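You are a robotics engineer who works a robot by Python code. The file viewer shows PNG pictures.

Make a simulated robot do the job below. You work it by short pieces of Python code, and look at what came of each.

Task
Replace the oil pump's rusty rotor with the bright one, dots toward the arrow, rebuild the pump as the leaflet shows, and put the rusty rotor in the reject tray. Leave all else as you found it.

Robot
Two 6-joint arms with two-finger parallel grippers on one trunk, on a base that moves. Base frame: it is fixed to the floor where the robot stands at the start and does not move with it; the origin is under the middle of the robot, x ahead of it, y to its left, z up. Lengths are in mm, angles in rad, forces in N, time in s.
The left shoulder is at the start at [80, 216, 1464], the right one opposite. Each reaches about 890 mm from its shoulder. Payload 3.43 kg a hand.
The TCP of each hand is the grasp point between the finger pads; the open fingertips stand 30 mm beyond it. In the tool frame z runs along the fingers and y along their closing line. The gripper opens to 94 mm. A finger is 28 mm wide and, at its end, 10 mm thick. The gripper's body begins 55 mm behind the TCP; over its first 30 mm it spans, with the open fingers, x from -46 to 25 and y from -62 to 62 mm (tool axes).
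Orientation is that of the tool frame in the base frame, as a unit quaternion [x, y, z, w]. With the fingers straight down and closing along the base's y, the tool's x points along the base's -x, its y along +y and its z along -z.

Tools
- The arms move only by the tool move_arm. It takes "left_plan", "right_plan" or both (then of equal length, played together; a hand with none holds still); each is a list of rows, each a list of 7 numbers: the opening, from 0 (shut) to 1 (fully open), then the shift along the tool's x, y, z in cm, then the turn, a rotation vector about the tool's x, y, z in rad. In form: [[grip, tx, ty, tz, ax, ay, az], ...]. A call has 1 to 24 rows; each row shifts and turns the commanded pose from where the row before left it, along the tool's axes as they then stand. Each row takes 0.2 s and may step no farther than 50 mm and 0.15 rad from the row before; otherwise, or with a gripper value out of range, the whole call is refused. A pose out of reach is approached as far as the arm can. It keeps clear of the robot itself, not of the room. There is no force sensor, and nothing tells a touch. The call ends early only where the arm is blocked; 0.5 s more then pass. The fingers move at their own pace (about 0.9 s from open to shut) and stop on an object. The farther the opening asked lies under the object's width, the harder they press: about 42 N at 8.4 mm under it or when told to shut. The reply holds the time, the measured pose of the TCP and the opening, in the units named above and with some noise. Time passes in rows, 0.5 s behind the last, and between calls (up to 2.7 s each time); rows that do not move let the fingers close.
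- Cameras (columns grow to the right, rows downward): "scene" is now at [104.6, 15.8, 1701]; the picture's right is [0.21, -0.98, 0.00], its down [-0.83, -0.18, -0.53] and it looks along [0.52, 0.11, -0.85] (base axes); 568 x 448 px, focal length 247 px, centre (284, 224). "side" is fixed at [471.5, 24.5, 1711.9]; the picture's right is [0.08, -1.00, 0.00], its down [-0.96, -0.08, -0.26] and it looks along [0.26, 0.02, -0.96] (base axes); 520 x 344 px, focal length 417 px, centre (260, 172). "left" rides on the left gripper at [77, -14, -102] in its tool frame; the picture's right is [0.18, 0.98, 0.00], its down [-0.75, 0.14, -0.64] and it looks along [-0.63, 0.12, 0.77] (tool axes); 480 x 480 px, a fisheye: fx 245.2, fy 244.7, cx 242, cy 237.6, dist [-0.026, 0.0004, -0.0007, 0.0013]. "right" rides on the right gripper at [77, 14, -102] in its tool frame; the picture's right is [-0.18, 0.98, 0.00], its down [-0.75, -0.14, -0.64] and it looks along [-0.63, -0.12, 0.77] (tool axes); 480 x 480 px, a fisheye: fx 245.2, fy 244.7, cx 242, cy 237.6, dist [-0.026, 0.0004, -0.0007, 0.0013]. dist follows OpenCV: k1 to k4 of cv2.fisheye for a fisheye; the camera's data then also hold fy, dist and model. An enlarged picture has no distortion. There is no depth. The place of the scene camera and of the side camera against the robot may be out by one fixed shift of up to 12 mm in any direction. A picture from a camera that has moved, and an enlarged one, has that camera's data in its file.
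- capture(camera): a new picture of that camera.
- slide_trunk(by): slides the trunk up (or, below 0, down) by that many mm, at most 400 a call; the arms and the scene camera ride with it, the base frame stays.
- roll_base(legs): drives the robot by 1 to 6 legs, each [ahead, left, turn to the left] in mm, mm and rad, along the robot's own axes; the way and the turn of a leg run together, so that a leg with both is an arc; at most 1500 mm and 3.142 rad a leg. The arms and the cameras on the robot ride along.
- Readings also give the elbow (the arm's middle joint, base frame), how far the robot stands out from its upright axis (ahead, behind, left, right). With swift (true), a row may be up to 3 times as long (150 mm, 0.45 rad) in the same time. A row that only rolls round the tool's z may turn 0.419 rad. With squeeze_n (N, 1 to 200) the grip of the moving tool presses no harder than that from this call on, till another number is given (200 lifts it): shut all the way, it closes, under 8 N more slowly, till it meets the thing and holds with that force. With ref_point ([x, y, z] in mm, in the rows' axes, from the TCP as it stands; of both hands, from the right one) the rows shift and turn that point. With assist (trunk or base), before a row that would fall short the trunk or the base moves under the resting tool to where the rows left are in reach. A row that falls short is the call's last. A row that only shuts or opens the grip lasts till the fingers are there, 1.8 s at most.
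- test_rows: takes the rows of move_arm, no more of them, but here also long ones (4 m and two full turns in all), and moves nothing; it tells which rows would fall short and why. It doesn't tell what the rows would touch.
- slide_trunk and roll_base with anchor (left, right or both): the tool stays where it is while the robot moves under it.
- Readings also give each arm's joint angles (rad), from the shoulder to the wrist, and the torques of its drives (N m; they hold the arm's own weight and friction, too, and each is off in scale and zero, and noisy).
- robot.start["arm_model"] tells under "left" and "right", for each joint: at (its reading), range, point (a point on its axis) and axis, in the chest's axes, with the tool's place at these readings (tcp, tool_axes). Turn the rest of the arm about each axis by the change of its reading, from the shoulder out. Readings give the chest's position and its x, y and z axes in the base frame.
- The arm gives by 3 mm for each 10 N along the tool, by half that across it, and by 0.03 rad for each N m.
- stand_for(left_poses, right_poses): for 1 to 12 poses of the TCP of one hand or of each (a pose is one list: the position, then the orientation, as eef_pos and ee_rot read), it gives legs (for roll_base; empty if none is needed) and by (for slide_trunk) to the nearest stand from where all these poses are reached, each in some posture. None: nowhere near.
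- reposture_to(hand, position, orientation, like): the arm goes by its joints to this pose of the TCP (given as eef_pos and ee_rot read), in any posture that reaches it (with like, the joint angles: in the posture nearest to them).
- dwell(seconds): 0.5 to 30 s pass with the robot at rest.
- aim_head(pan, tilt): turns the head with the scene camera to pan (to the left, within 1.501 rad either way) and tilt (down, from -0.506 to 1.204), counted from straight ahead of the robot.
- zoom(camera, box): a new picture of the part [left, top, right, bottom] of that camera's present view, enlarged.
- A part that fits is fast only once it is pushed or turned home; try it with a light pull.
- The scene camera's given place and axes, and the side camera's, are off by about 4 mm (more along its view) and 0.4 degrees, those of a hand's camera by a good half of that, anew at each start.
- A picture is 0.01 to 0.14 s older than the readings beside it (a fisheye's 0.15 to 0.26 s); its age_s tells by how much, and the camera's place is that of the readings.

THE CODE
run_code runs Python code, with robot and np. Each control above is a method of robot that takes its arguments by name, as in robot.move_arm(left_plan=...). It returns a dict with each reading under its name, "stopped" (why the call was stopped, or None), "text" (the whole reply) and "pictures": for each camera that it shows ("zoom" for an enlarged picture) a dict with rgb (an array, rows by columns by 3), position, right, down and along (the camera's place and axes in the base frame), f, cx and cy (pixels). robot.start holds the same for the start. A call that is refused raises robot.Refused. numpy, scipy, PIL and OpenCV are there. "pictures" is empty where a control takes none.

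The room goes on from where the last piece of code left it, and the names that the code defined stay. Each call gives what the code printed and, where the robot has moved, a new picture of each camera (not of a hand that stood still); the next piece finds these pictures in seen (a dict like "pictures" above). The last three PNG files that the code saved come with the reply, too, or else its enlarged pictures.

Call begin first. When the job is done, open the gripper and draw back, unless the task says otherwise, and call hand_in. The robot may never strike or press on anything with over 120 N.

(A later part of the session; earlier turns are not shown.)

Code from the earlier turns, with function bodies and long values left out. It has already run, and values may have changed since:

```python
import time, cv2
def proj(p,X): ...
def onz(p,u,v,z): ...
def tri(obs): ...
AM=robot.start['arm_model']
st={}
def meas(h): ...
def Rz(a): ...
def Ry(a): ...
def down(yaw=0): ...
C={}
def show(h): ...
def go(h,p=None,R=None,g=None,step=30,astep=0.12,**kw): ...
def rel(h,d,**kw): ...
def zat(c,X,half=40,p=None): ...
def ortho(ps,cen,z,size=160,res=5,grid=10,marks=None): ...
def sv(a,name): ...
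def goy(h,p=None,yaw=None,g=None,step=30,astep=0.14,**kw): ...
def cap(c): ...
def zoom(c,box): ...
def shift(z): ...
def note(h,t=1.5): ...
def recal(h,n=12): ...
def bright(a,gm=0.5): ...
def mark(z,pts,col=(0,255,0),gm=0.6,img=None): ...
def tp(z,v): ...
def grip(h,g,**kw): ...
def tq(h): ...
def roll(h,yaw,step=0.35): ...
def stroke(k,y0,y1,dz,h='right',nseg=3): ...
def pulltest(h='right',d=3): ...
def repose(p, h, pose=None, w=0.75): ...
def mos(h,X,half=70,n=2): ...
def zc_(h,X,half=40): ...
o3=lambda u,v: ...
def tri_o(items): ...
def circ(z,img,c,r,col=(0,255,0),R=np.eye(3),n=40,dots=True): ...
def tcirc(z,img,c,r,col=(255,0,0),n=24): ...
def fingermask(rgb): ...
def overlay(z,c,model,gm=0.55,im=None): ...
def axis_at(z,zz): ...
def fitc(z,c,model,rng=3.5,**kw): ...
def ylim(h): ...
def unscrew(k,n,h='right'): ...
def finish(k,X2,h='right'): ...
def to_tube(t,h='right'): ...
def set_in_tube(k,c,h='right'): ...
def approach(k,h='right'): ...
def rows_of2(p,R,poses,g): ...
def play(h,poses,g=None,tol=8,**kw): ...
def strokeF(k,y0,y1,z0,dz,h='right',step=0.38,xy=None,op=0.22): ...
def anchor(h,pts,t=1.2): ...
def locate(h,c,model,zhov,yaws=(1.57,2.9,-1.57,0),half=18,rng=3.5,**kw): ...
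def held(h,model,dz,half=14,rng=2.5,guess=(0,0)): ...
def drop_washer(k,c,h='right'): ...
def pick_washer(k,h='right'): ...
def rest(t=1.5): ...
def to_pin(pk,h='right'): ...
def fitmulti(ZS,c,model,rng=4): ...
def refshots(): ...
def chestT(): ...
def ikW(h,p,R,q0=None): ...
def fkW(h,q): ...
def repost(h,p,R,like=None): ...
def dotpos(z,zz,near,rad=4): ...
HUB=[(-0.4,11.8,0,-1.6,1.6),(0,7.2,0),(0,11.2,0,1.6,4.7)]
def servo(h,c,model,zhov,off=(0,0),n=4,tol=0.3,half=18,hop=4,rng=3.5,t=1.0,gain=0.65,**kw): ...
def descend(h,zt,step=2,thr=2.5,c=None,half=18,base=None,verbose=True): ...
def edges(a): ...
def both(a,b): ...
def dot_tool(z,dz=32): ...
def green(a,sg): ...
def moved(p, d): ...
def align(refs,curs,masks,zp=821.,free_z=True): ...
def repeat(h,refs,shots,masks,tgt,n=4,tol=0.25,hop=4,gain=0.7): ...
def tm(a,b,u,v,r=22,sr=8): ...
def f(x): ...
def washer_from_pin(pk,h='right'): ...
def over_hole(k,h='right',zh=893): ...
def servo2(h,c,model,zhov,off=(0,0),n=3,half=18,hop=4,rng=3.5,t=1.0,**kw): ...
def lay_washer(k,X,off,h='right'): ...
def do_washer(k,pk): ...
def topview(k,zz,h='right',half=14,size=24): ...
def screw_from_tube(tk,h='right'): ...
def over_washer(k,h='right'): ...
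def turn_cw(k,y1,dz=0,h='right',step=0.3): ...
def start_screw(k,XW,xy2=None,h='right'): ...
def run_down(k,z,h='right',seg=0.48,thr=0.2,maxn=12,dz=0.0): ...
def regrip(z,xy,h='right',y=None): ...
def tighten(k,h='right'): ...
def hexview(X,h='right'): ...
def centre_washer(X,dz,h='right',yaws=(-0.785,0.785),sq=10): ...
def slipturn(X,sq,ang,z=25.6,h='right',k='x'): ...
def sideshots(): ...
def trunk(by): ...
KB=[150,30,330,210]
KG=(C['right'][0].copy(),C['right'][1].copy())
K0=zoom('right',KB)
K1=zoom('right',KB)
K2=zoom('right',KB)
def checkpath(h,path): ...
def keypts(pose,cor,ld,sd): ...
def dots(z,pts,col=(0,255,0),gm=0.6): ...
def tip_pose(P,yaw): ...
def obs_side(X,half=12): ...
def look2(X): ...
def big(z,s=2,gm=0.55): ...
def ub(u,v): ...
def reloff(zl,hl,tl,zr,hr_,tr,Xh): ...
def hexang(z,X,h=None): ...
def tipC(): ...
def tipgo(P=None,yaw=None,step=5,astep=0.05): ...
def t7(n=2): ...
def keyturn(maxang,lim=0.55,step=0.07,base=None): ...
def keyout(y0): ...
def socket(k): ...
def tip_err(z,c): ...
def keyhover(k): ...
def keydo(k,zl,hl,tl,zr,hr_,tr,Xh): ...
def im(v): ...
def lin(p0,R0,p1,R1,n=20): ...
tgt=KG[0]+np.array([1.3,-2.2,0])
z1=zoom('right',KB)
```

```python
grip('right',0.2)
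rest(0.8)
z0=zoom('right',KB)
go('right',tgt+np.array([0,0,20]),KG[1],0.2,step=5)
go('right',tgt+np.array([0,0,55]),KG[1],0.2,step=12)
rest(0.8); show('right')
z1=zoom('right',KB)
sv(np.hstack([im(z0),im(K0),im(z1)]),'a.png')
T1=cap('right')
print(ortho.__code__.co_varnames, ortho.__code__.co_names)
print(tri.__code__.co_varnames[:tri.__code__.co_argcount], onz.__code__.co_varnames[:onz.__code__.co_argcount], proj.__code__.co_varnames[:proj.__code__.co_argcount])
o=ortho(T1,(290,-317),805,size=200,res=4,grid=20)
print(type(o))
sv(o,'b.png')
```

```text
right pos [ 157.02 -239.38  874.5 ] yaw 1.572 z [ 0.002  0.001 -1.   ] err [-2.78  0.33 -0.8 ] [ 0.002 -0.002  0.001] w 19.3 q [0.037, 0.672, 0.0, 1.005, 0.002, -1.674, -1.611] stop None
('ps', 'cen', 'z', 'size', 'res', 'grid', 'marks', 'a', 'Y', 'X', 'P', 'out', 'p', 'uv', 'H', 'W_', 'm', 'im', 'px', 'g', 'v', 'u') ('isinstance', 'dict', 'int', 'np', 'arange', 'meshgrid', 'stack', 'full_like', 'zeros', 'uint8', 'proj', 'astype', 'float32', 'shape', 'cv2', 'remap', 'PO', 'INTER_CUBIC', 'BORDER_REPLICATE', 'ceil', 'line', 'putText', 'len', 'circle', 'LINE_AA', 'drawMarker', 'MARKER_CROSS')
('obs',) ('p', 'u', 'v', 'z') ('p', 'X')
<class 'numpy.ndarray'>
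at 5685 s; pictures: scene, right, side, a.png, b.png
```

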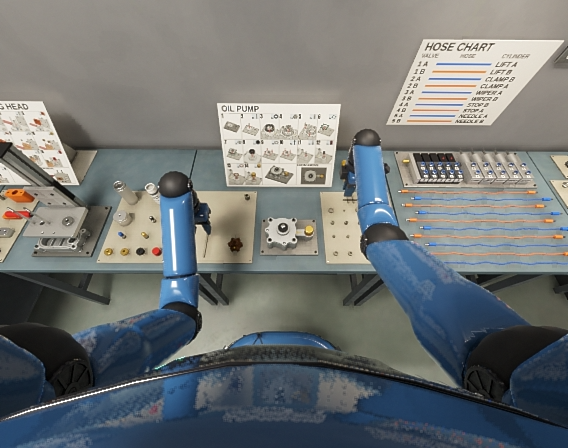

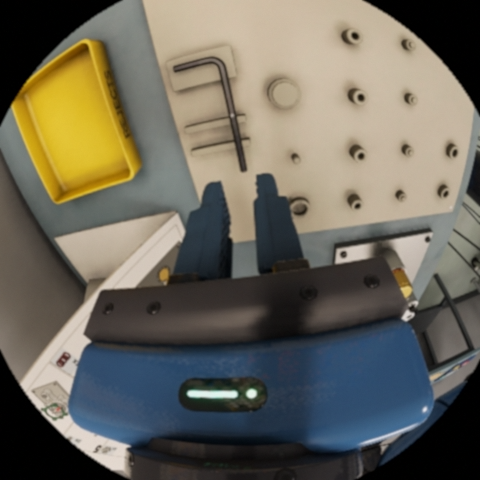

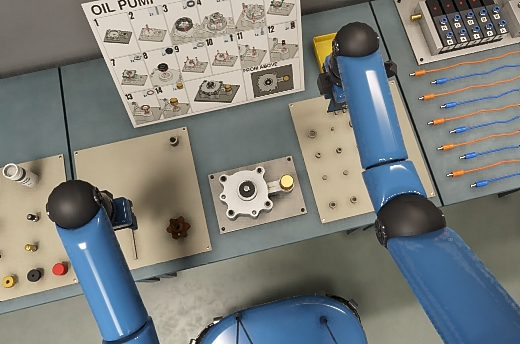

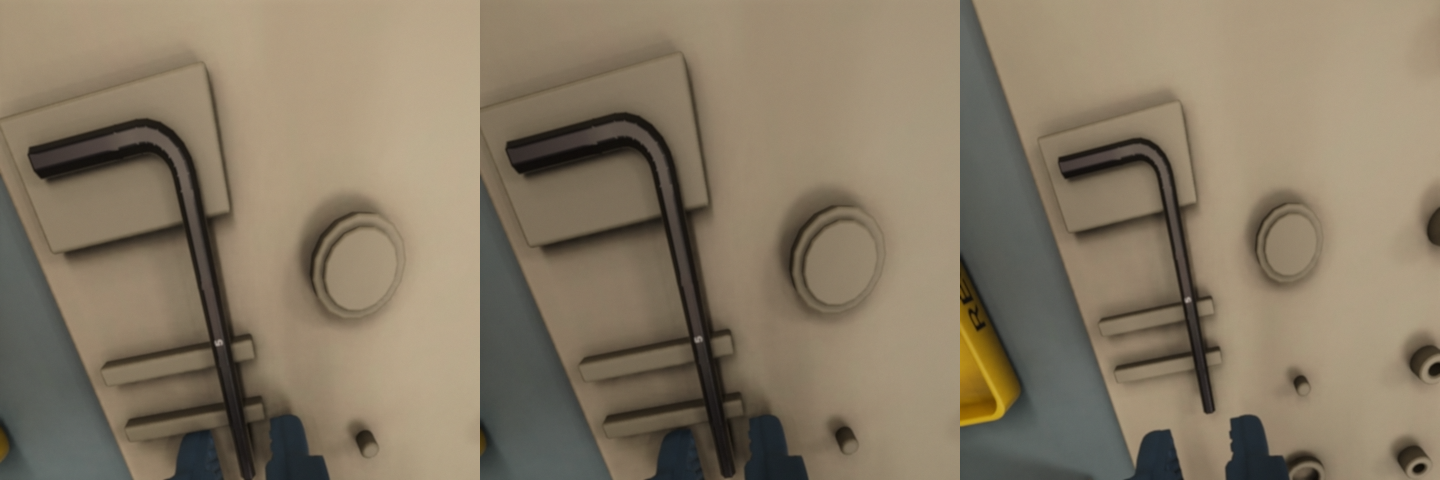

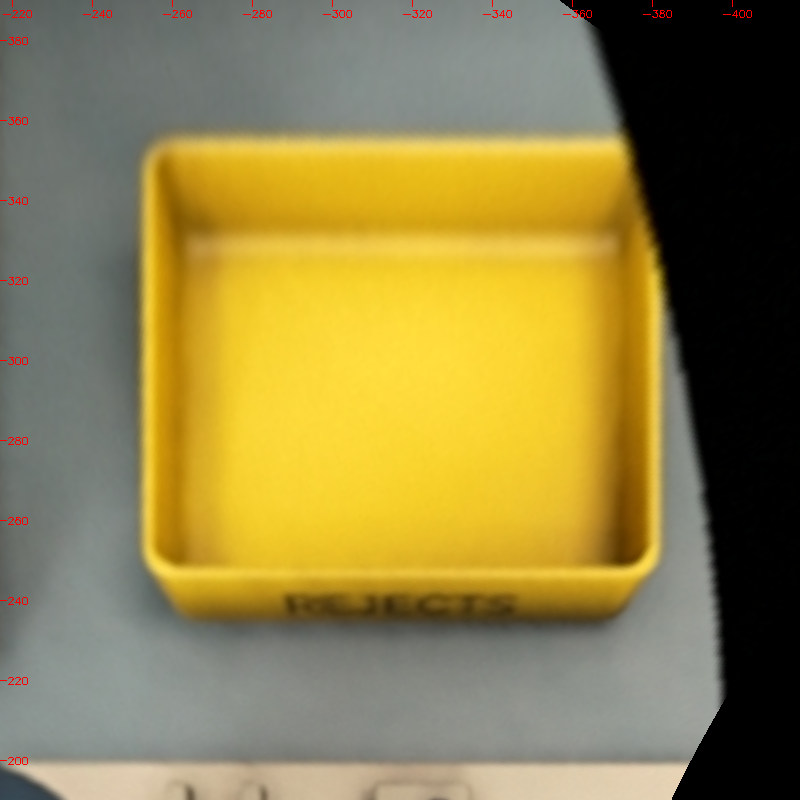

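```python
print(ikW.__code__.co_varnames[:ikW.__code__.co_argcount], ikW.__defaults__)
print([k for k in st.keys()])
print(AM['right']['range'] if 'range' in AM['right'] else AM['right'])
print(st.get('text','')[:1500])
```

```text
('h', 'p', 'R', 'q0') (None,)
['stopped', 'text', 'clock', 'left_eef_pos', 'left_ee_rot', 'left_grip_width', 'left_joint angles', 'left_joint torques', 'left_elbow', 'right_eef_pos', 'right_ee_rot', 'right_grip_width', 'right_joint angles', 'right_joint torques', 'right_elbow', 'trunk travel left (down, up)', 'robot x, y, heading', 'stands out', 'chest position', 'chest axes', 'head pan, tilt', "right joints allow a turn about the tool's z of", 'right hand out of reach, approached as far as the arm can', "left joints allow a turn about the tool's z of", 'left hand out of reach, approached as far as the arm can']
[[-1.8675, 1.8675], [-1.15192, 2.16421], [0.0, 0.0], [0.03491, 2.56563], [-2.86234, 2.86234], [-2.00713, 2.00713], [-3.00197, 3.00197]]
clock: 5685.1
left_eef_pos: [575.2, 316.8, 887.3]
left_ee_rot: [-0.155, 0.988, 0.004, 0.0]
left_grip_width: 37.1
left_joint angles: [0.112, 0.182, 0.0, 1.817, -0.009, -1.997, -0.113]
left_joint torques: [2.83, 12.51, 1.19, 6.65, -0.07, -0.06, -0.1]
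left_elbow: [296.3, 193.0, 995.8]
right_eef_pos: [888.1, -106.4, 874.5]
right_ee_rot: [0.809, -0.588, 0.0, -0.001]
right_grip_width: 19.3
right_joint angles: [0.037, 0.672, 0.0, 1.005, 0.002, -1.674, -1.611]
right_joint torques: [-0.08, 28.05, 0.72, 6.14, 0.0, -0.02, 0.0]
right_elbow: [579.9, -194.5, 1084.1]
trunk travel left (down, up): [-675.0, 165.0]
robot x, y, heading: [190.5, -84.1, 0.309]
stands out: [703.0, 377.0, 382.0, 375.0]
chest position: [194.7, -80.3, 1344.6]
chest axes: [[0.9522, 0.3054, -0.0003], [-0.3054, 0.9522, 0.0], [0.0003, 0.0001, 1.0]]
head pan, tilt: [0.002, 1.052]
at 5685 s; pictures: none, as the robot has not moved
```

```python
def tiltR(t,az,yaw=0): return Rz(az)@Ry(-t)@down(yaw)
print(tiltR(0.6,0)[:,2], tiltR(0.6,0)[:,0])
q0=np.array(st['right_joint angles'])
for low in [0,40,80,120]:
  for t in [0.45,0.55,0.65,0.75]:
    R=tiltR(t,-0.14)
    tip=np.array([292,-317,797.])  # low finger corner region
    p=tip-30*R[:,2]
    out=[]
    for dz in [0,50]:
        q,e=ikW('right',p+np.array([0,0,low+dz]),R,np.array([0,0.8,0,0.8,0,-1.0,0]))
        out.append((np.round(q,2).tolist(),np.round(np.abs(e).max(),3)))
    print(low,t,out)
```

```text
[ 0.565  0.    -0.825] [-0.825  0.    -0.565]
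0 0.45 [([0.14, 0.95, 0.0, 0.22, 0.0, -0.65, -0.0], np.float64(0.097)), ([0.14, 0.89, 0.0, 0.53, 0.0, -0.96, -0.0], np.float64(0.0))]
0 0.55 [([0.14, 0.94, 0.0, 0.22, 0.0, -0.59, -0.0], np.float64(0.016)), ([0.14, 0.77, 0.0, 0.72, 0.0, -0.94, -0.0], np.float64(0.0))]
0 0.65 [([0.14, 0.77, 0.0, 0.51, 0.0, -0.63, -0.0], np.float64(0.0)), ([0.14, 0.68, 0.0, 0.84, 0.0, -0.87, -0.0], np.float64(0.0))]
0 0.75 [([0.14, 0.68, 0.0, 0.63, 0.0, -0.56, -0.0], np.float64(0.0)), ([0.14, 0.61, 0.0, 0.92, 0.0, -0.78, -0.0], np.float64(0.0))]
40 0.45 [([0.14, 0.92, 0.0, 0.43, 0.0, -0.9, -0.0], np.float64(0.0)), ([0.14, 0.84, 0.0, 0.75, 0.0, -1.14, -0.0], np.float64(0.0))]
40 0.55 [([0.14, 0.78, 0.0, 0.67, 0.0, -0.9, -0.0], np.float64(0.0)), ([0.14, 0.74, 0.0, 0.9, 0.0, -1.09, -0.0], np.float64(0.0))]
40 0.65 [([0.14, 0.69, 0.0, 0.79, 0.0, -0.83, -0.0], np.float64(0.0)), ([0.14, 0.67, 0.0, 1.0, 0.0, -1.01, -0.0], np.float64(0.0))]
40 0.75 [([0.14, 0.62, 0.0, 0.87, 0.0, -0.74, -0.0], np.float64(0.0)), ([0.14, 0.6, 0.0, 1.07, 0.0, -0.91, -0.0], np.float64(0.0))]
80 0.45 [([0.14, 0.84, 0.0, 0.71, 0.0, -1.1, -0.0], np.float64(0.0)), ([0.14, 0.83, 0.0, 0.89, 0.0, -1.27, -0.0], np.float64(0.0))]
80 0.55 [([0.14, 0.75, 0.0, 0.86, 0.0, -1.05, -0.0], np.float64(0.0)), ([0.14, 0.75, 0.0, 1.02, 0.0, -1.21, -0.0], np.float64(0.0))]
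80 0.65 [([0.14, 0.67, 0.0, 0.96, 0.0, -0.98, -0.0], np.float64(0.0)), ([0.14, 0.67, 0.0, 1.11, 0.0, -1.13, -0.0], np.float64(0.0))]
80 0.75 [([0.14, 0.6, 0.0, 1.03, 0.0, -0.88, -0.0], np.float64(0.0)), ([0.14, 0.6, 0.0, 1.18, 0.0, -1.04, -0.0], np.float64(0.0))]
120 0.45 [([0.14, 0.83, 0.0, 0.86, 0.0, -1.24, -0.0], np.float64(0.0)), ([0.14, 0.85, 0.0, 0.99, 0.0, -1.38, -0.0], np.float64(0.0))]
120 0.55 [([0.14, 0.74, 0.0, 0.99, 0.0, -1.18, -0.0], np.float64(0.0)), ([0.14, 0.76, 0.0, 1.11, 0.0, -1.32, -0.0], np.float64(0.0))]
120 0.65 [([0.14, 0.67, 0.0, 1.09, 0.0, -1.1, -0.0], np.float64(0.0)), ([0.14, 0.69, 0.0, 1.2, 0.0, -1.24, -0.0], np.float64(0.0))]
120 0.75 [([0.14, 0.6, 0.0, 1.16, 0.0, -1.01, -0.0], np.float64(0.0)), ([0.14, 0.62, 0.0, 1.27, 0.0, -1.15, -0.0], np.float64(0.0))]
at 5685 s; pictures: none, as the robot has not moved
```

```python
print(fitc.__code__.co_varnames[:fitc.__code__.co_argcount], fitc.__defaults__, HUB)
zz=zat('left',(-30,160,810),half=45)
o=ortho(zz,(-30,160),815,size=80,res=8,grid=10)
sv(np.hstack([o,ortho(zz,(-30,160),804,size=80,res=8,grid=10)]),'a.png')
ZL0=zz
TT=0.45
Lp=(np.array([-40,340,1010.]),tiltR(0.9,0.1))
checkpath('left',lin(*C['left'],(-30,300,910),tiltR(0.45,0.05))+lin((-30,300,910),tiltR(0.45,0.05),*Lp))
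AZ=0.77
pr=lin(*C['right'],(100,-237,880),down(np.pi/2))+lin((100,-237,880),down(np.pi/2),(100,-237,880),down(0))+lin((100,-237,880),down(0),(60,-200,950),tiltR(TT,0))+lin((60,-200,950),tiltR(TT,0),(-30,150,950),tiltR(TT,AZ))+lin((-30,150,950),tiltR(TT,AZ),(-35,155,835),tiltR(TT,AZ))
checkpath('right',pr)
```

```text
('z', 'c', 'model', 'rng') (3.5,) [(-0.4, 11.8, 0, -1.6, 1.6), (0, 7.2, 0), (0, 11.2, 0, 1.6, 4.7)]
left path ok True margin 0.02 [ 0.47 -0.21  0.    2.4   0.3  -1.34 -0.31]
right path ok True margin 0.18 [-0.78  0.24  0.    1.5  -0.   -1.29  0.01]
at 5685 s; pictures: a.png
```

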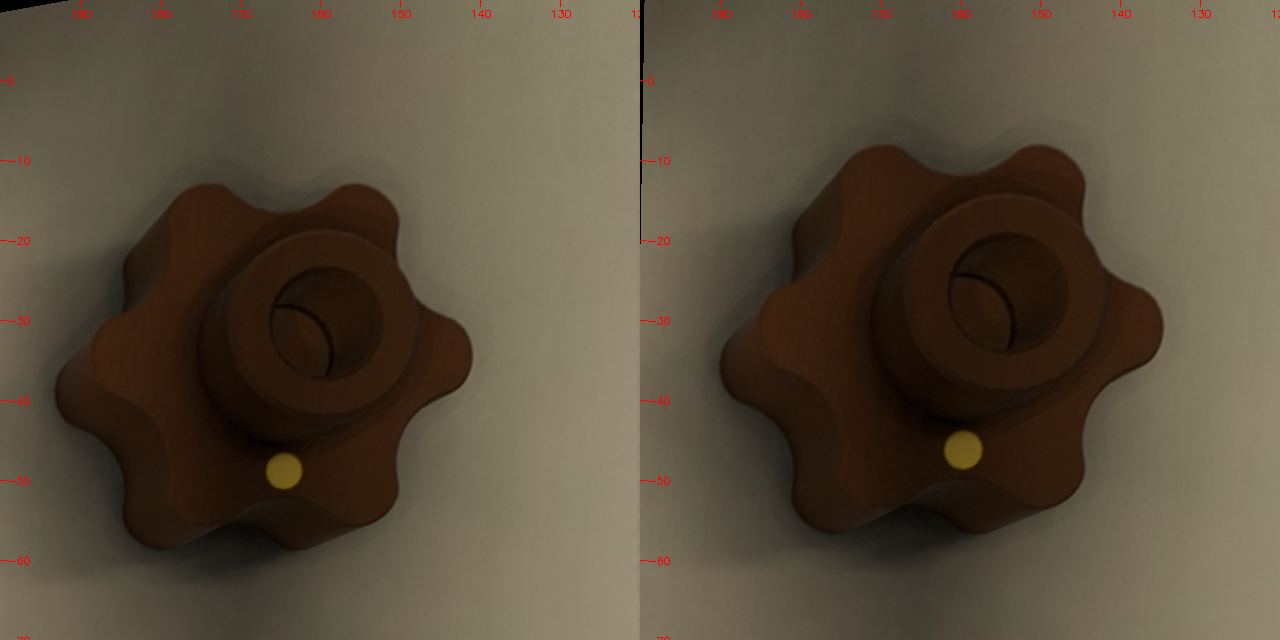

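```python
go('left',(-30,300,910),tiltR(0.45,0.05),0.4,step=15,astep=0.08)
go('left',(-40,350,1000),tiltR(0.9,0.1),0.4,step=15,astep=0.08)
show('left')
go('right',(100,-237,880),down(np.pi/2),0.4,step=20)
goy('right',(100,-237,880),0.0,0.4)
go('right',(60,-200,950),tiltR(TT,0),0.4,step=15,astep=0.08)
show('right')
go('right',(-35,152,950),tiltR(TT,AZ),0.4,step=25,astep=0.08)
go('right',(-38,152,880),tiltR(TT,AZ),0.4,step=12)
rest(1.0);show('right')
zz=zat('right',(-30,160,810),half=50)
sv(np.hstack([im(zz),cv2.resize(ortho(zz,(-30,160),815,size=80,res=8,grid=10),(480,480)),cv2.resize(ortho(zz,(-30,160),804,size=80,res=8,grid=10),(480,480))]),'a.png')
```

```text
left pos [-40.19 349.98 998.  ] yaw 0.087 z [ 0.776  0.081 -0.625] err [-0.23 -0.   -2.  ] [ 0.008  0.005 -0.003] w 37.1 q [0.511, -0.208, 0.0, 2.365, 0.326, -1.314, -0.358] stop None
right pos [  56.87 -200.03  949.3 ] yaw 0.005 z [ 0.436 -0.001 -0.9  ] err [-3.09 -0.02 -0.68] [-0.002 -0.002  0.004] w 37.2 q [-0.047, 0.173, 0.0, 1.974, -0.019, -1.695, 0.033] stop None
right pos [-41.12 152.26 879.4 ] yaw 0.776 z [ 0.313  0.304 -0.9  ] err [-3.1   0.31 -0.61] [-0.    -0.003  0.006] w 37.2 q [-0.78, 0.243, 0.0, 1.642, -0.005, -1.435, 0.003] stop None
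at 5700 s; pictures: scene, right, left, side, a.png
```

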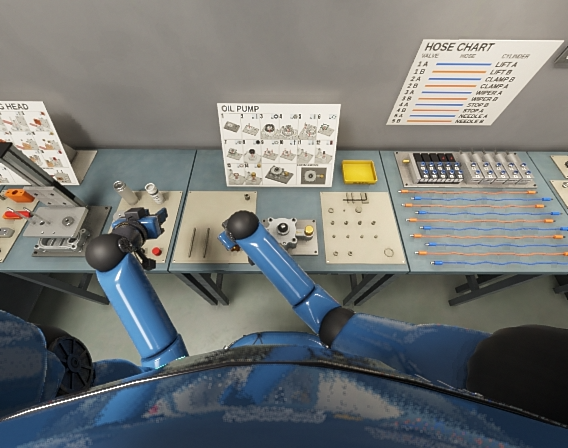

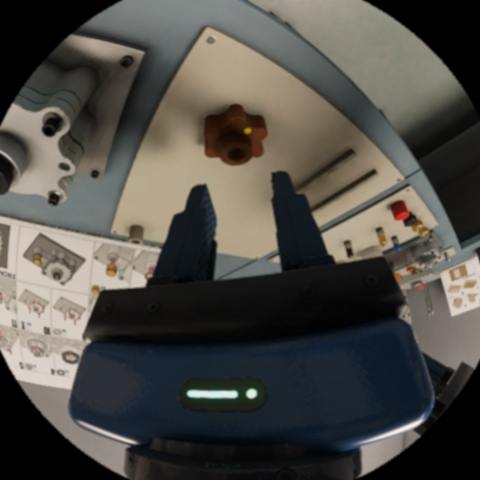

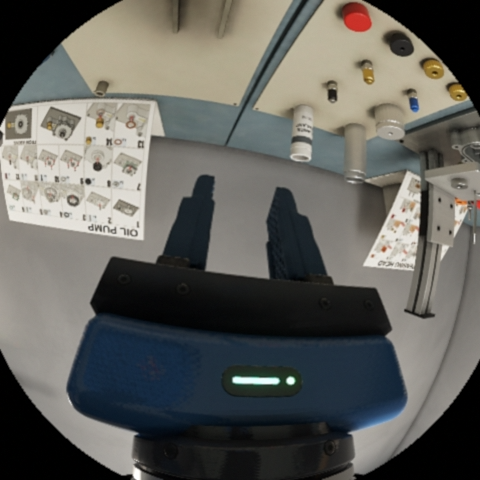

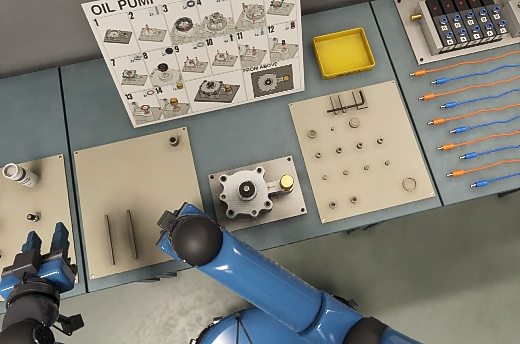

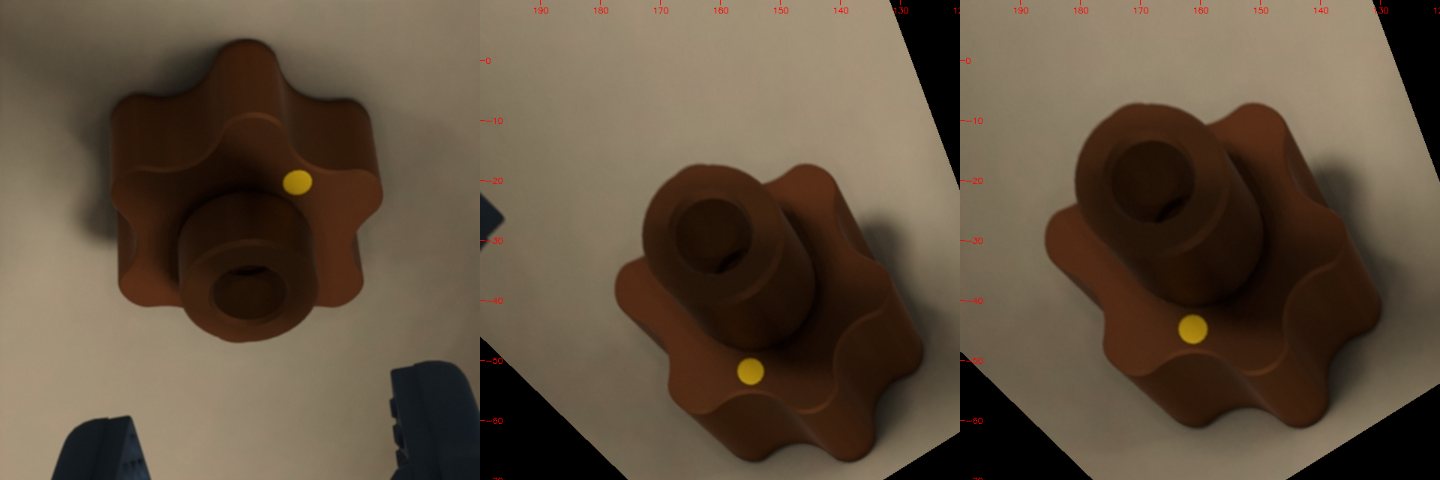

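```python
RP=tiltR(TT,AZ)
d=np.array([np.cos(AZ),np.sin(AZ),0])
hub=np.array([-29.2,160.8,0])
want=hub-5.0*d+np.array([0,0,837.8])
err=np.array([-3.0,0.3,-0.5])
cmd=want-err
go('right',cmd+np.array([0,0,20]),RP,0.4,step=8)
rest(0.8); show('right'); print(tq('right'), want)
go('right',cmd+np.array([0,0,9]),RP,0.4,step=4)
rest(0.8); show('right'); print(tq('right'))
z1=zoom('right',[170,110,310,250]); sv(im(z1),'a.png')
```

```text
right pos [-32.37 157.2  858.7 ] yaw 0.776 z [ 0.313  0.304 -0.9  ] err [-2.63  0.16  0.43] [-0.    -0.003  0.006] w 37.2 q [-0.775, 0.26, 0.0, 1.552, -0.002, -1.361, -0.003] stop None
[ 0.23 19.77  0.53  6.57 -0.03  0.62 -0.03] [-32.79  157.319 837.8  ]
right pos [-31.91 156.01 847.5 ] yaw 0.775 z [ 0.312  0.302 -0.901] err [-2.16 -1.02  0.23] [-0.002 -0.001  0.004] w 37.2 q [-0.775, 0.257, 0.0, 1.52, -0.002, -1.328, -0.002] stop None
[ 0.28 19.55  0.4   6.41 -0.03  0.61 -0.07]
at 5704 s; pictures: scene, right, side, a.png
```

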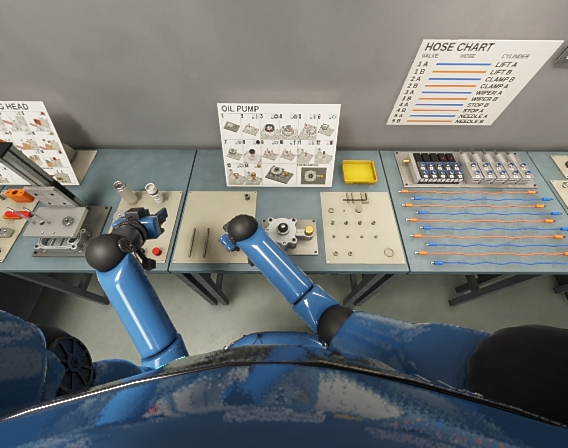

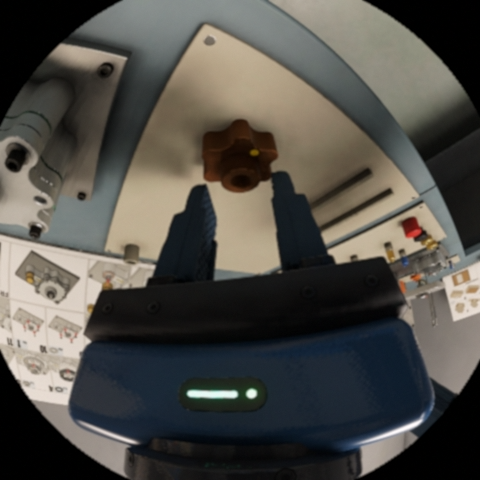

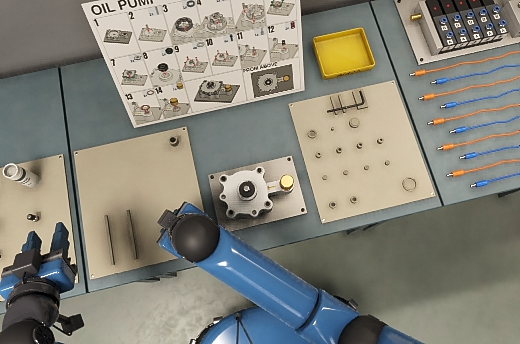

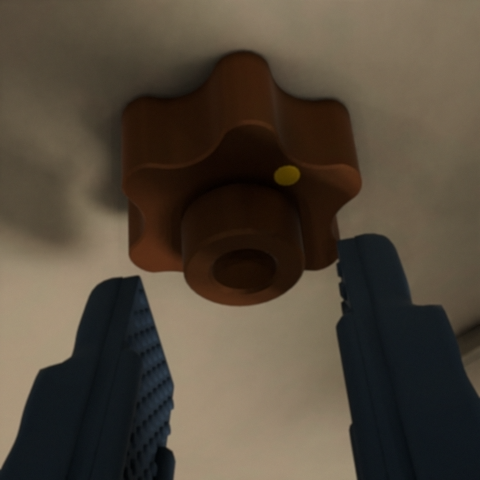

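```python
cmd=cmd+np.array([-0.7,1.0,0])
b0=tq('right')
for dz in [6,3.5,1.5,0,-1]:
    go('right',cmd+np.array([0,0,dz]),RP,0.4,step=3)
    rest(0.5); t_=tq('right'); print(dz, meas('right')[0], t_-b0)
    if t_[1]-b0[1]<-2.0: print('touch'); break
z1=zoom('right',[170,110,310,250]); sv(im(z1),'a.png')
```

```text
6 [-33.288 157.607 845.5  ] [-0.15 -0.19 -0.07  0.1   0.02 -0.05  0.09]
3.5 [-32.946 158.338 842.4  ] [-0.07 -0.33  0.06  0.05  0.09 -0.04  0.04]
1.5 [-32.563 157.898 840.1  ] [-0.62 -0.04  0.52  0.19  0.04 -0.02  0.04]
0 [-32.555 156.95  838.4  ] [-0.39 -0.31  0.06  0.16  0.03  0.    0.03]
-1 [-33.475 157.353 838.3  ] [-0.11 -0.48  0.44 -0.14  0.09 -0.06  0.05]
at 5709 s; pictures: scene, right, side, a.png
```

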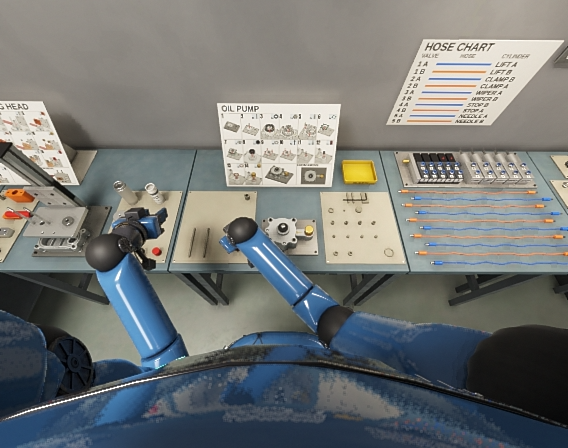

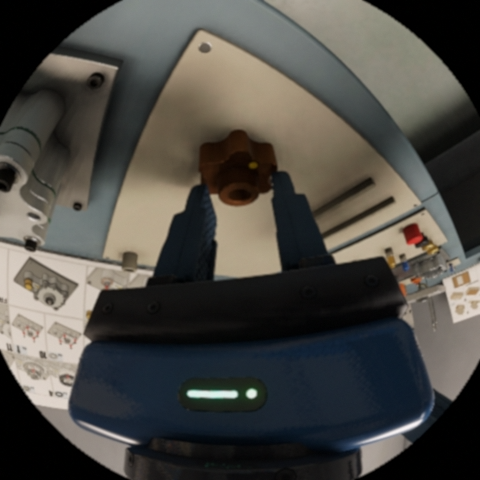

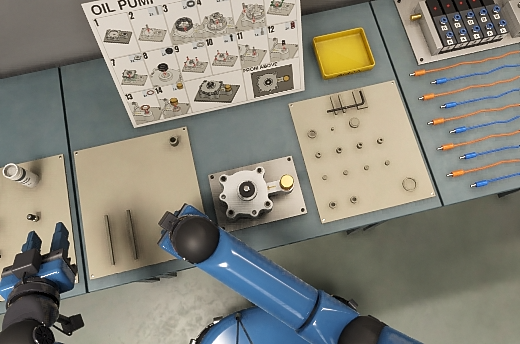

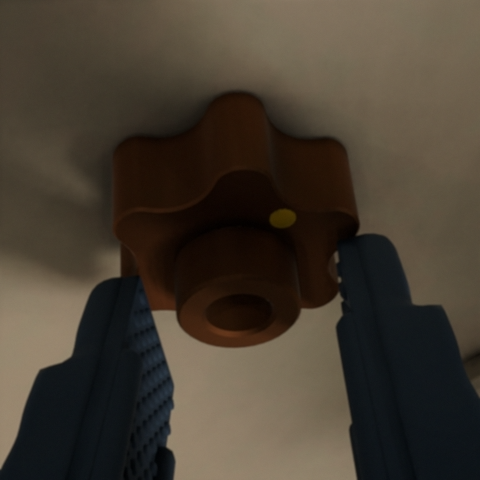

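```python
go('right',cmd+np.array([0,0,-2.0]),RP,0.4,step=3)
rest(0.5); t_=tq('right'); print(meas('right')[0], t_-b0)
if t_[1]-b0[1]<-1.5:
    go('right',cmd+np.array([0,0,-0.8]),RP,0.4,step=3); rest(0.5); print('backed',tq('right')-b0)
grip('right',0.0,squeeze_n=200)
rest(0.8); show('right'); print(tq('right')-b0)
ZPICK=meas('right')[0].copy(); CPICK=C['right'][0].copy()
za=zoom('right',[170,110,310,250])
rel('right',(0,0,7),g=0.0,step=2)
rest(1.0); show('right'); print(tq('right')-b0)
zb=zoom('right',[170,110,310,250]); sv(np.hstack([im(za),im(zb)]),'a.png')
```

```text
[-33.475 157.353 838.2  ] [-0.23 -1.3  -0.12 -0.26  0.05 -0.22  0.04]
right pos [-33.57 157.38 838.3 ] yaw 0.774 z [ 0.313  0.306 -0.899] err [-3.13 -0.65  2.03] [ 0.002 -0.002  0.004] w 22.9 q [-0.778, 0.255, 0.0, 1.492, 0.0, -1.295, 0.0] stop None
[-0.07 -2.19  0.19 -0.91  0.01 -0.2   0.06]
right pos [-33.55 158.43 842.5 ] yaw 0.775 z [ 0.314  0.302 -0.9  ] err [-3.08  0.42 -0.74] [-0.002 -0.003  0.004] w 22.9 q [-0.778, 0.257, 0.0, 1.508, -0.002, -1.312, 0.0] stop None
[-0.58  1.36 -0.22  0.85  0.04  0.23  0.07]
at 5714 s; pictures: scene, right, side, a.png
```

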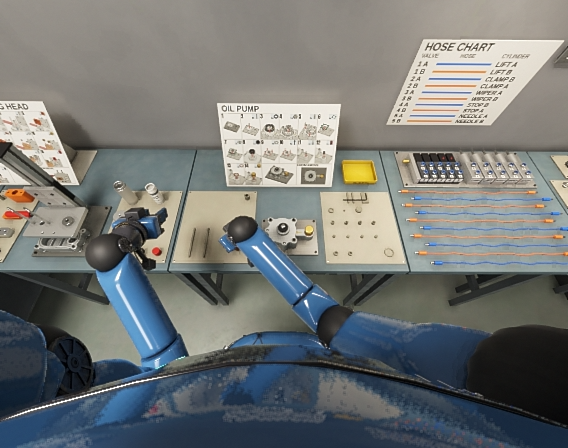

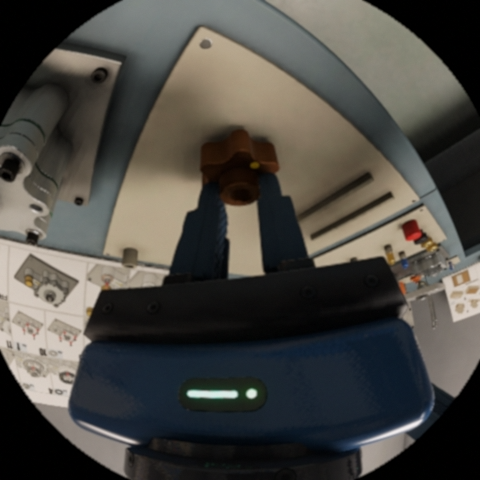

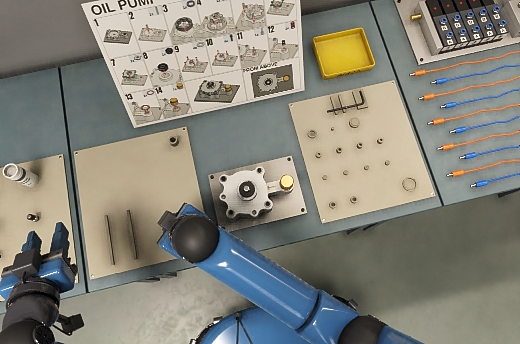

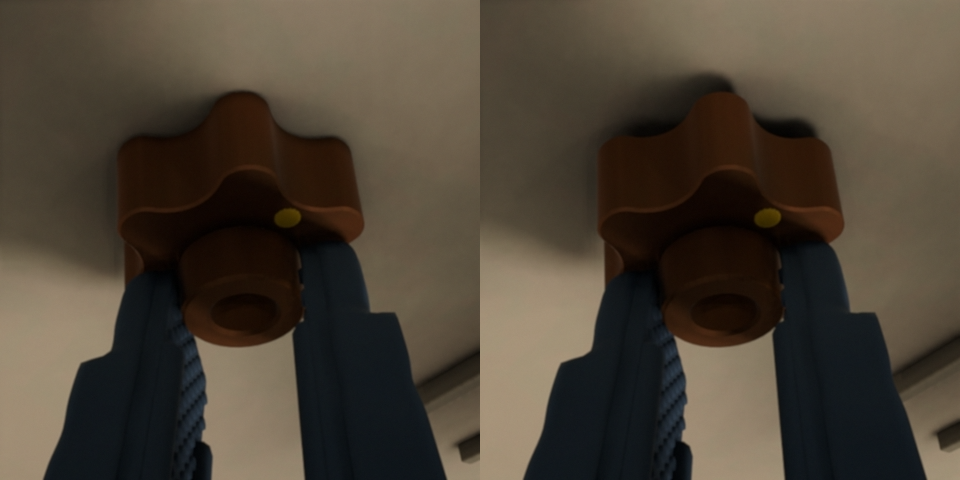

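```python
rest(4.0)
zc=zoom('right',[170,110,310,250]); show('right')
w=st['right_grip_width']
assert 22.3<w<23.5
go('right',(-30,158,900),RP,0.0,step=8)
go('right',(-30,158,950),RP,0.0,step=12)
rest(0.5)
zd=zoom('right',[170,110,310,250]); show('right')
sv(np.hstack([im(zb),im(zc),im(zd)]),'a.png')
RT=tiltR(TT,-0.14)
checkpath('right',lin(*C['right'],(110,-20,950),tiltR(TT,0.35))+lin((110,-20,950),tiltR(TT,0.35),(170,-300,970),RT))
```

```text
right pos [-33.55 158.43 842.5 ] yaw 0.775 z [ 0.314  0.302 -0.9  ] err [-3.08  0.42 -0.74] [-0.002 -0.003  0.004] w 22.9 q [-0.778, 0.257, 0.0, 1.508, -0.002, -1.312, 0.0] stop None
right pos [-33.29 157.61 948.7 ] yaw 0.775 z [ 0.314  0.302 -0.9  ] err [-3.28 -0.41 -1.3 ] [-0.002 -0.003  0.004] w 22.9 q [-0.777, 0.325, 0.0, 1.754, -0.002, -1.627, -0.002] stop None
right path ok True margin 0.38 [ 0.14  0.49  0.    1.56  0.   -1.6  -0.  ]
at 5722 s; pictures: scene, right, side, a.png
```

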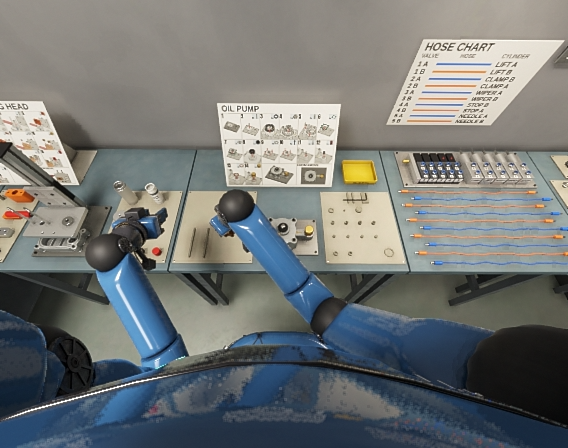

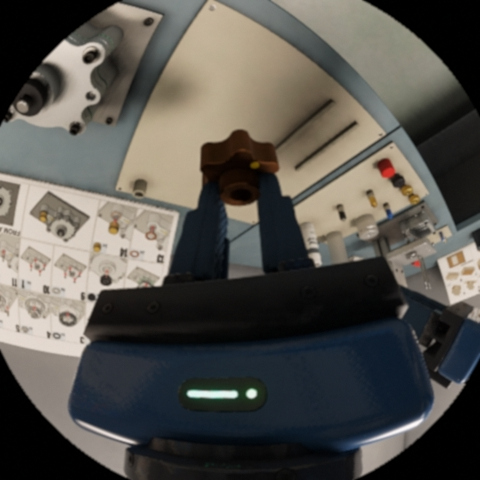

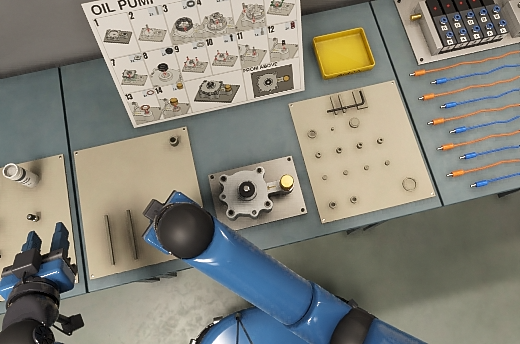

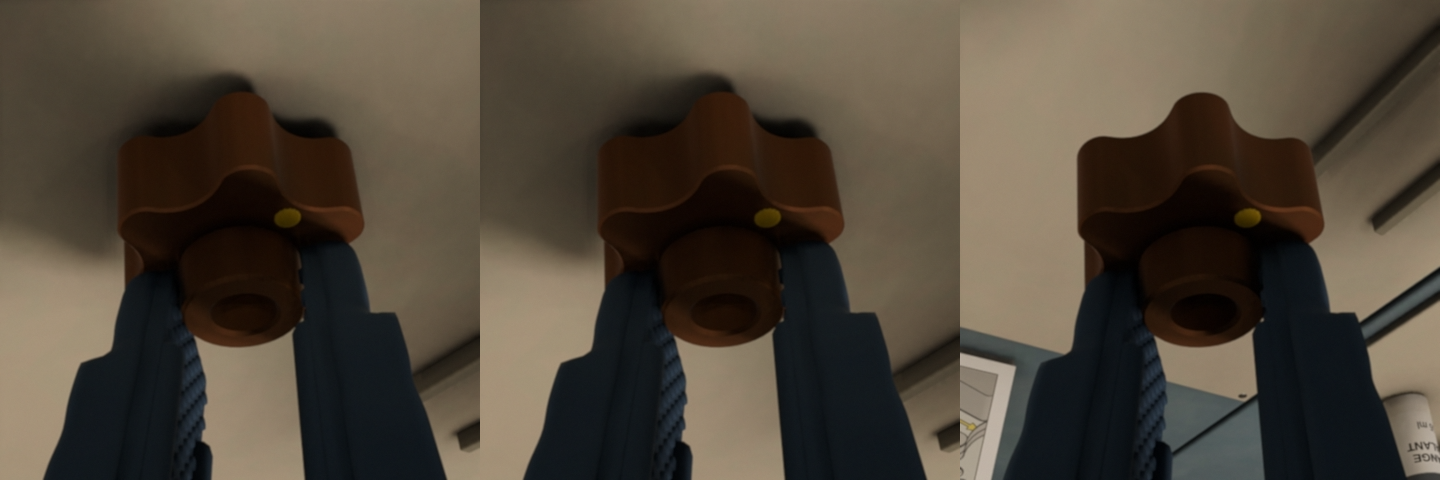

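```python
go('right',(100,-20,950),tiltR(TT,0.35),0.0,step=15,astep=0.06)
go('right',(170,-305,975),RT,0.0,step=15,astep=0.06)
show('right')
assert 22.3<st['right_grip_width']<23.5
trunk(-80)
PT=np.array([290,-317.5,0])
checkpath('right',lin(*C['right'],PT+[0,0,890],RT)+lin(PT+[0,0,890],RT,PT+[0,0,832],RT))
```

```text
right pos [ 169.07 -304.77  974.8 ] yaw -0.132 z [ 0.43  -0.059 -0.901] err [-0.92  0.22 -0.22] [-0.002  0.001  0.007] w 22.9 q [0.148, 0.496, 0.0, 1.567, 0.009, -1.613, -0.019] stop None
trunk [193.8, -80.7, 1263.5] None
left pos [-39.12 350.37 918.8 ] yaw 0.089 z [ 0.777  0.079 -0.624] err [ 0.85  0.39 -1.2 ] [ 0.006  0.004 -0.004] w 37.1 q [0.508, -0.208, 0.0, 2.367, 0.323, -1.316, -0.354] stop None
right pos [ 169.51 -304.7   894.1 ] yaw -0.138 z [ 0.43  -0.061 -0.901] err [-0.48  0.28 -0.92] [-0.     0.     0.001] w 22.9 q [0.147, 0.496, 0.0, 1.567, 0.003, -1.613, -0.01] stop None
right path ok True margin 0.41 [ 0.14  0.91  0.    0.6   0.   -1.06 -0.  ]
at 5733 s; pictures: scene, right, left, side
```

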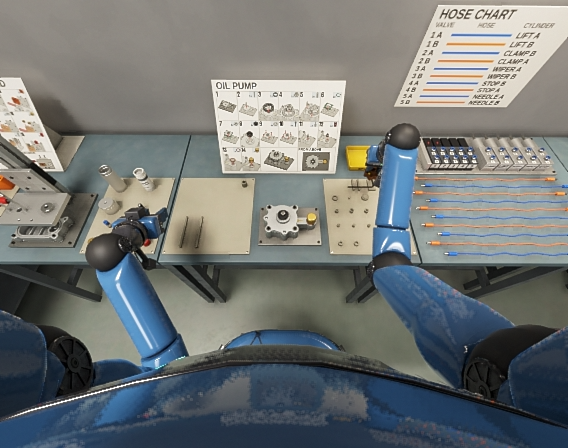

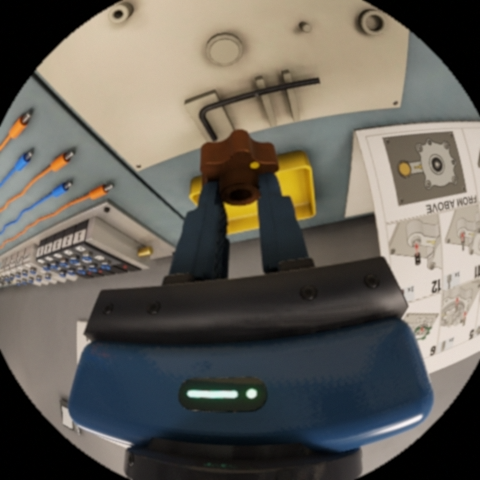

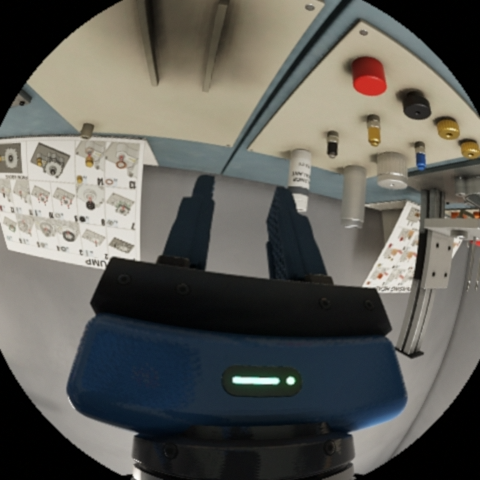

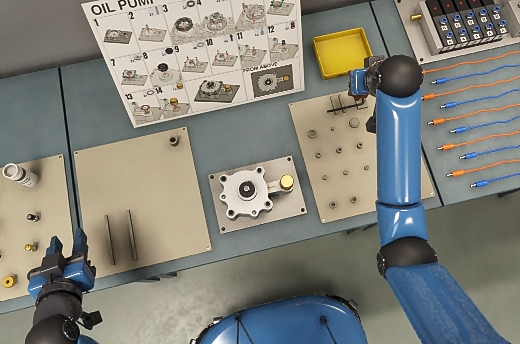

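```python
go('right',PT+[0,0,888],RT,0.0,step=12)
go('right',PT+[0,0,865],RT,0.0,step=6)
rest(0.8); show('right'); print(tq('right'))
z1=zoom('right',[120,60,360,300])
s1=robot.zoom(camera='side',box=[290,0,410,110])['pictures']['zoom']['rgb']
sv(np.hstack([im(z1),cv2.resize(s1,(725,480))]),'a.png')
```

```text
right pos [ 289.48 -316.93  864.2 ] yaw -0.138 z [ 0.432 -0.061 -0.9  ] err [-0.51  0.52 -0.74] [-0.001 -0.002  0.001] w 22.9 q [0.138, 0.885, 0.0, 0.764, 0.0, -1.199, -0.002] stop None
[-0.24 34.25  0.67  7.38  0.04  0.89  0.03]
at 5738 s; pictures: scene, right, side, a.png
```

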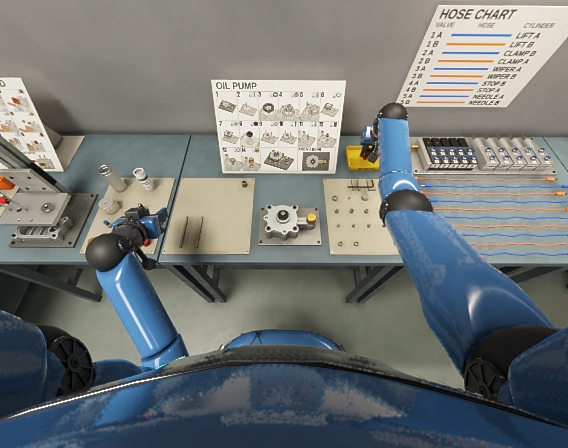

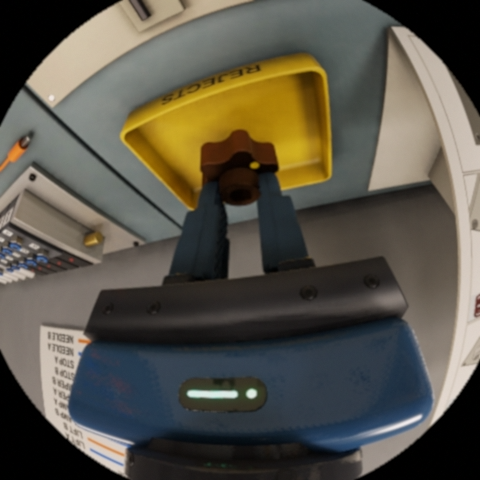

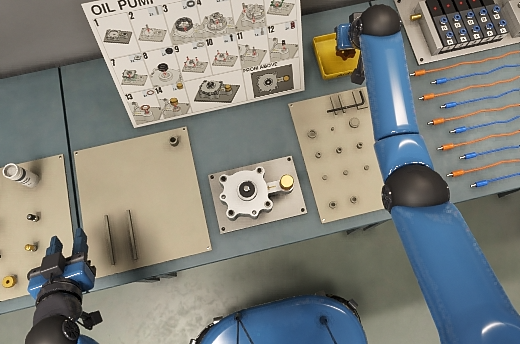

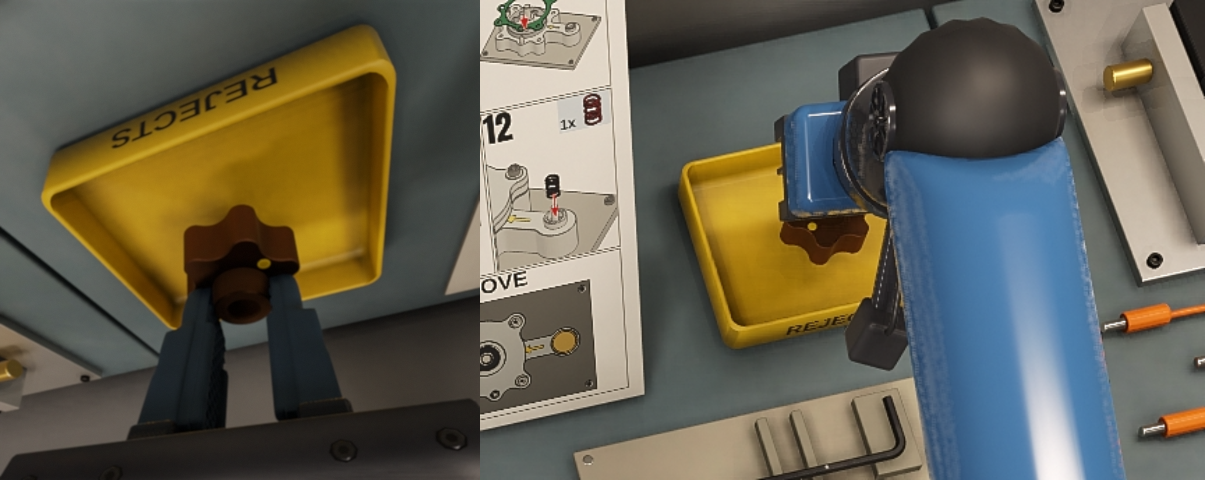

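```python
go('right',PT+[0,0,848],RT,0.0,step=4)
rest(0.6); b0=(tq('right')+tq('right'))/2
touched=False
for z in np.arange(846,829.9,-1.5):
    go('right',PT+[0,0,z],RT,0.0,step=3)
    rest(0.5); t_=tq('right')-b0; print(z, meas('right')[0], t_[[1,3,5]])
    if t_[1]<-2.0 or t_[5]<-0.3: touched=True; break
print(touched)
z1=zoom('right',[170,110,310,250]); sv(im(z1),'a.png')
```

```text
846.0 [ 289.124 -316.398  846.   ] [-0.01  0.13  0.01]
844.5 [ 288.81  -316.717  845.6  ] [ 0.21  0.34 -0.14]
843.0 [ 289.661 -316.362  843.7  ] [-0.06 -0.13 -0.07]
841.5 [ 289.401 -315.542  841.5  ] [-0.51  0.06 -0.03]
840.0 [ 288.685 -316.781  839.3  ] [-0.17  0.03 -0.03]
838.5 [ 290.103 -316.294  839.   ] [-0.21  0.21 -0.03]
837.0 [ 290.168 -316.42   836.3  ] [-0.49  0.07 -0.04]
835.5 [ 288.934 -316.336  835.2  ] [ 0.4  -0.11  0.01]
834.0 [ 289.337 -315.416  834.8  ] [-2.47 -0.19 -0.26]
True
at 5749 s; pictures: scene, right, side, a.png
```

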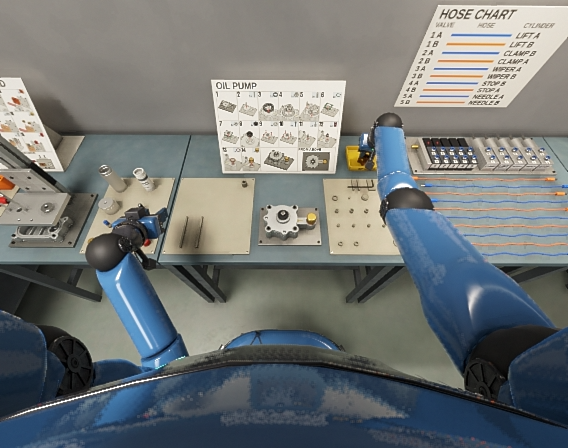

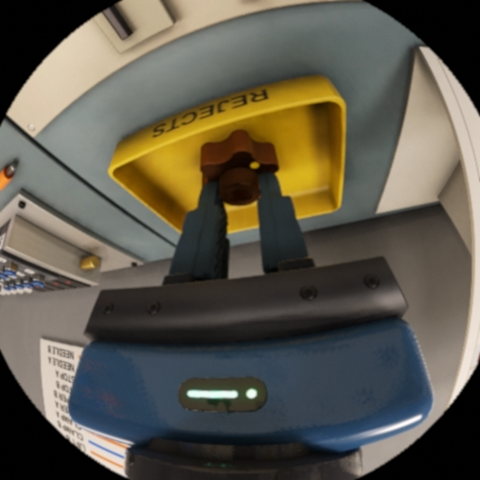

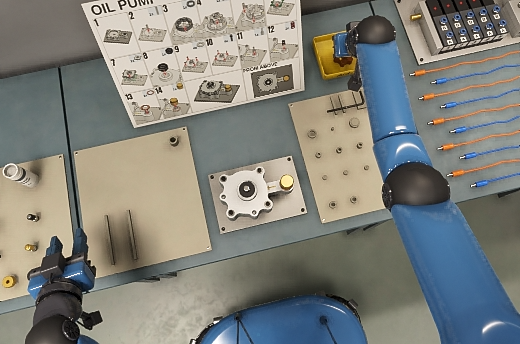

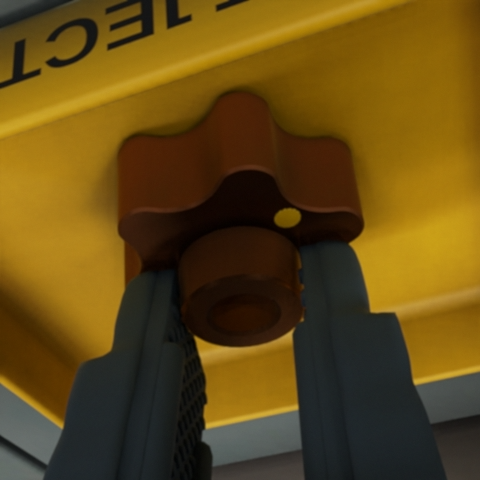

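```python
grip('right',0.42)
rest(0.8); show('right')
za=zoom('right',[170,110,310,250])
go('right',PT+[0,0,855],RT,0.42,step=4)
go('right',PT+[-10,0,890],RT,0.42,step=10)
rest(0.5)
zb=zoom('right',[120,40,360,280])
go('right',(150,-305,900),RT,0.42,step=20)
trunk(160)
sv(np.hstack([im(za),im(zb)]),'a.png')
```

```text
right pos [ 289.43 -315.45  834.7 ] yaw -0.138 z [ 0.434 -0.062 -0.899] err [-0.62  2.03  0.71] [-0.001 -0.004  0.001] w 40.0 q [0.136, 0.899, 0.0, 0.641, -0.002, -1.087, 0.0] stop None
trunk [193.5, -80.8, 1423.8] None
left pos [ -39.76  350.99 1078.6 ] yaw 0.088 z [ 0.778  0.081 -0.623] err [ 0.21  1.01 -1.4 ] [ 0.008  0.003 -0.003] w 37.1 q [0.506, -0.206, 0.0, 2.367, 0.321, -1.314, -0.353] stop None
right pos [ 147.91 -304.54 1059.5 ] yaw -0.138 z [ 0.431 -0.063 -0.9  ] err [-2.05  0.45 -0.5 ] [-0.003 -0.001  0.001] w 40.0 q [0.154, 0.45, 0.0, 1.66, 0.007, -1.658, -0.016] stop None
at 5759 s; pictures: scene, right, left, side, a.png
```

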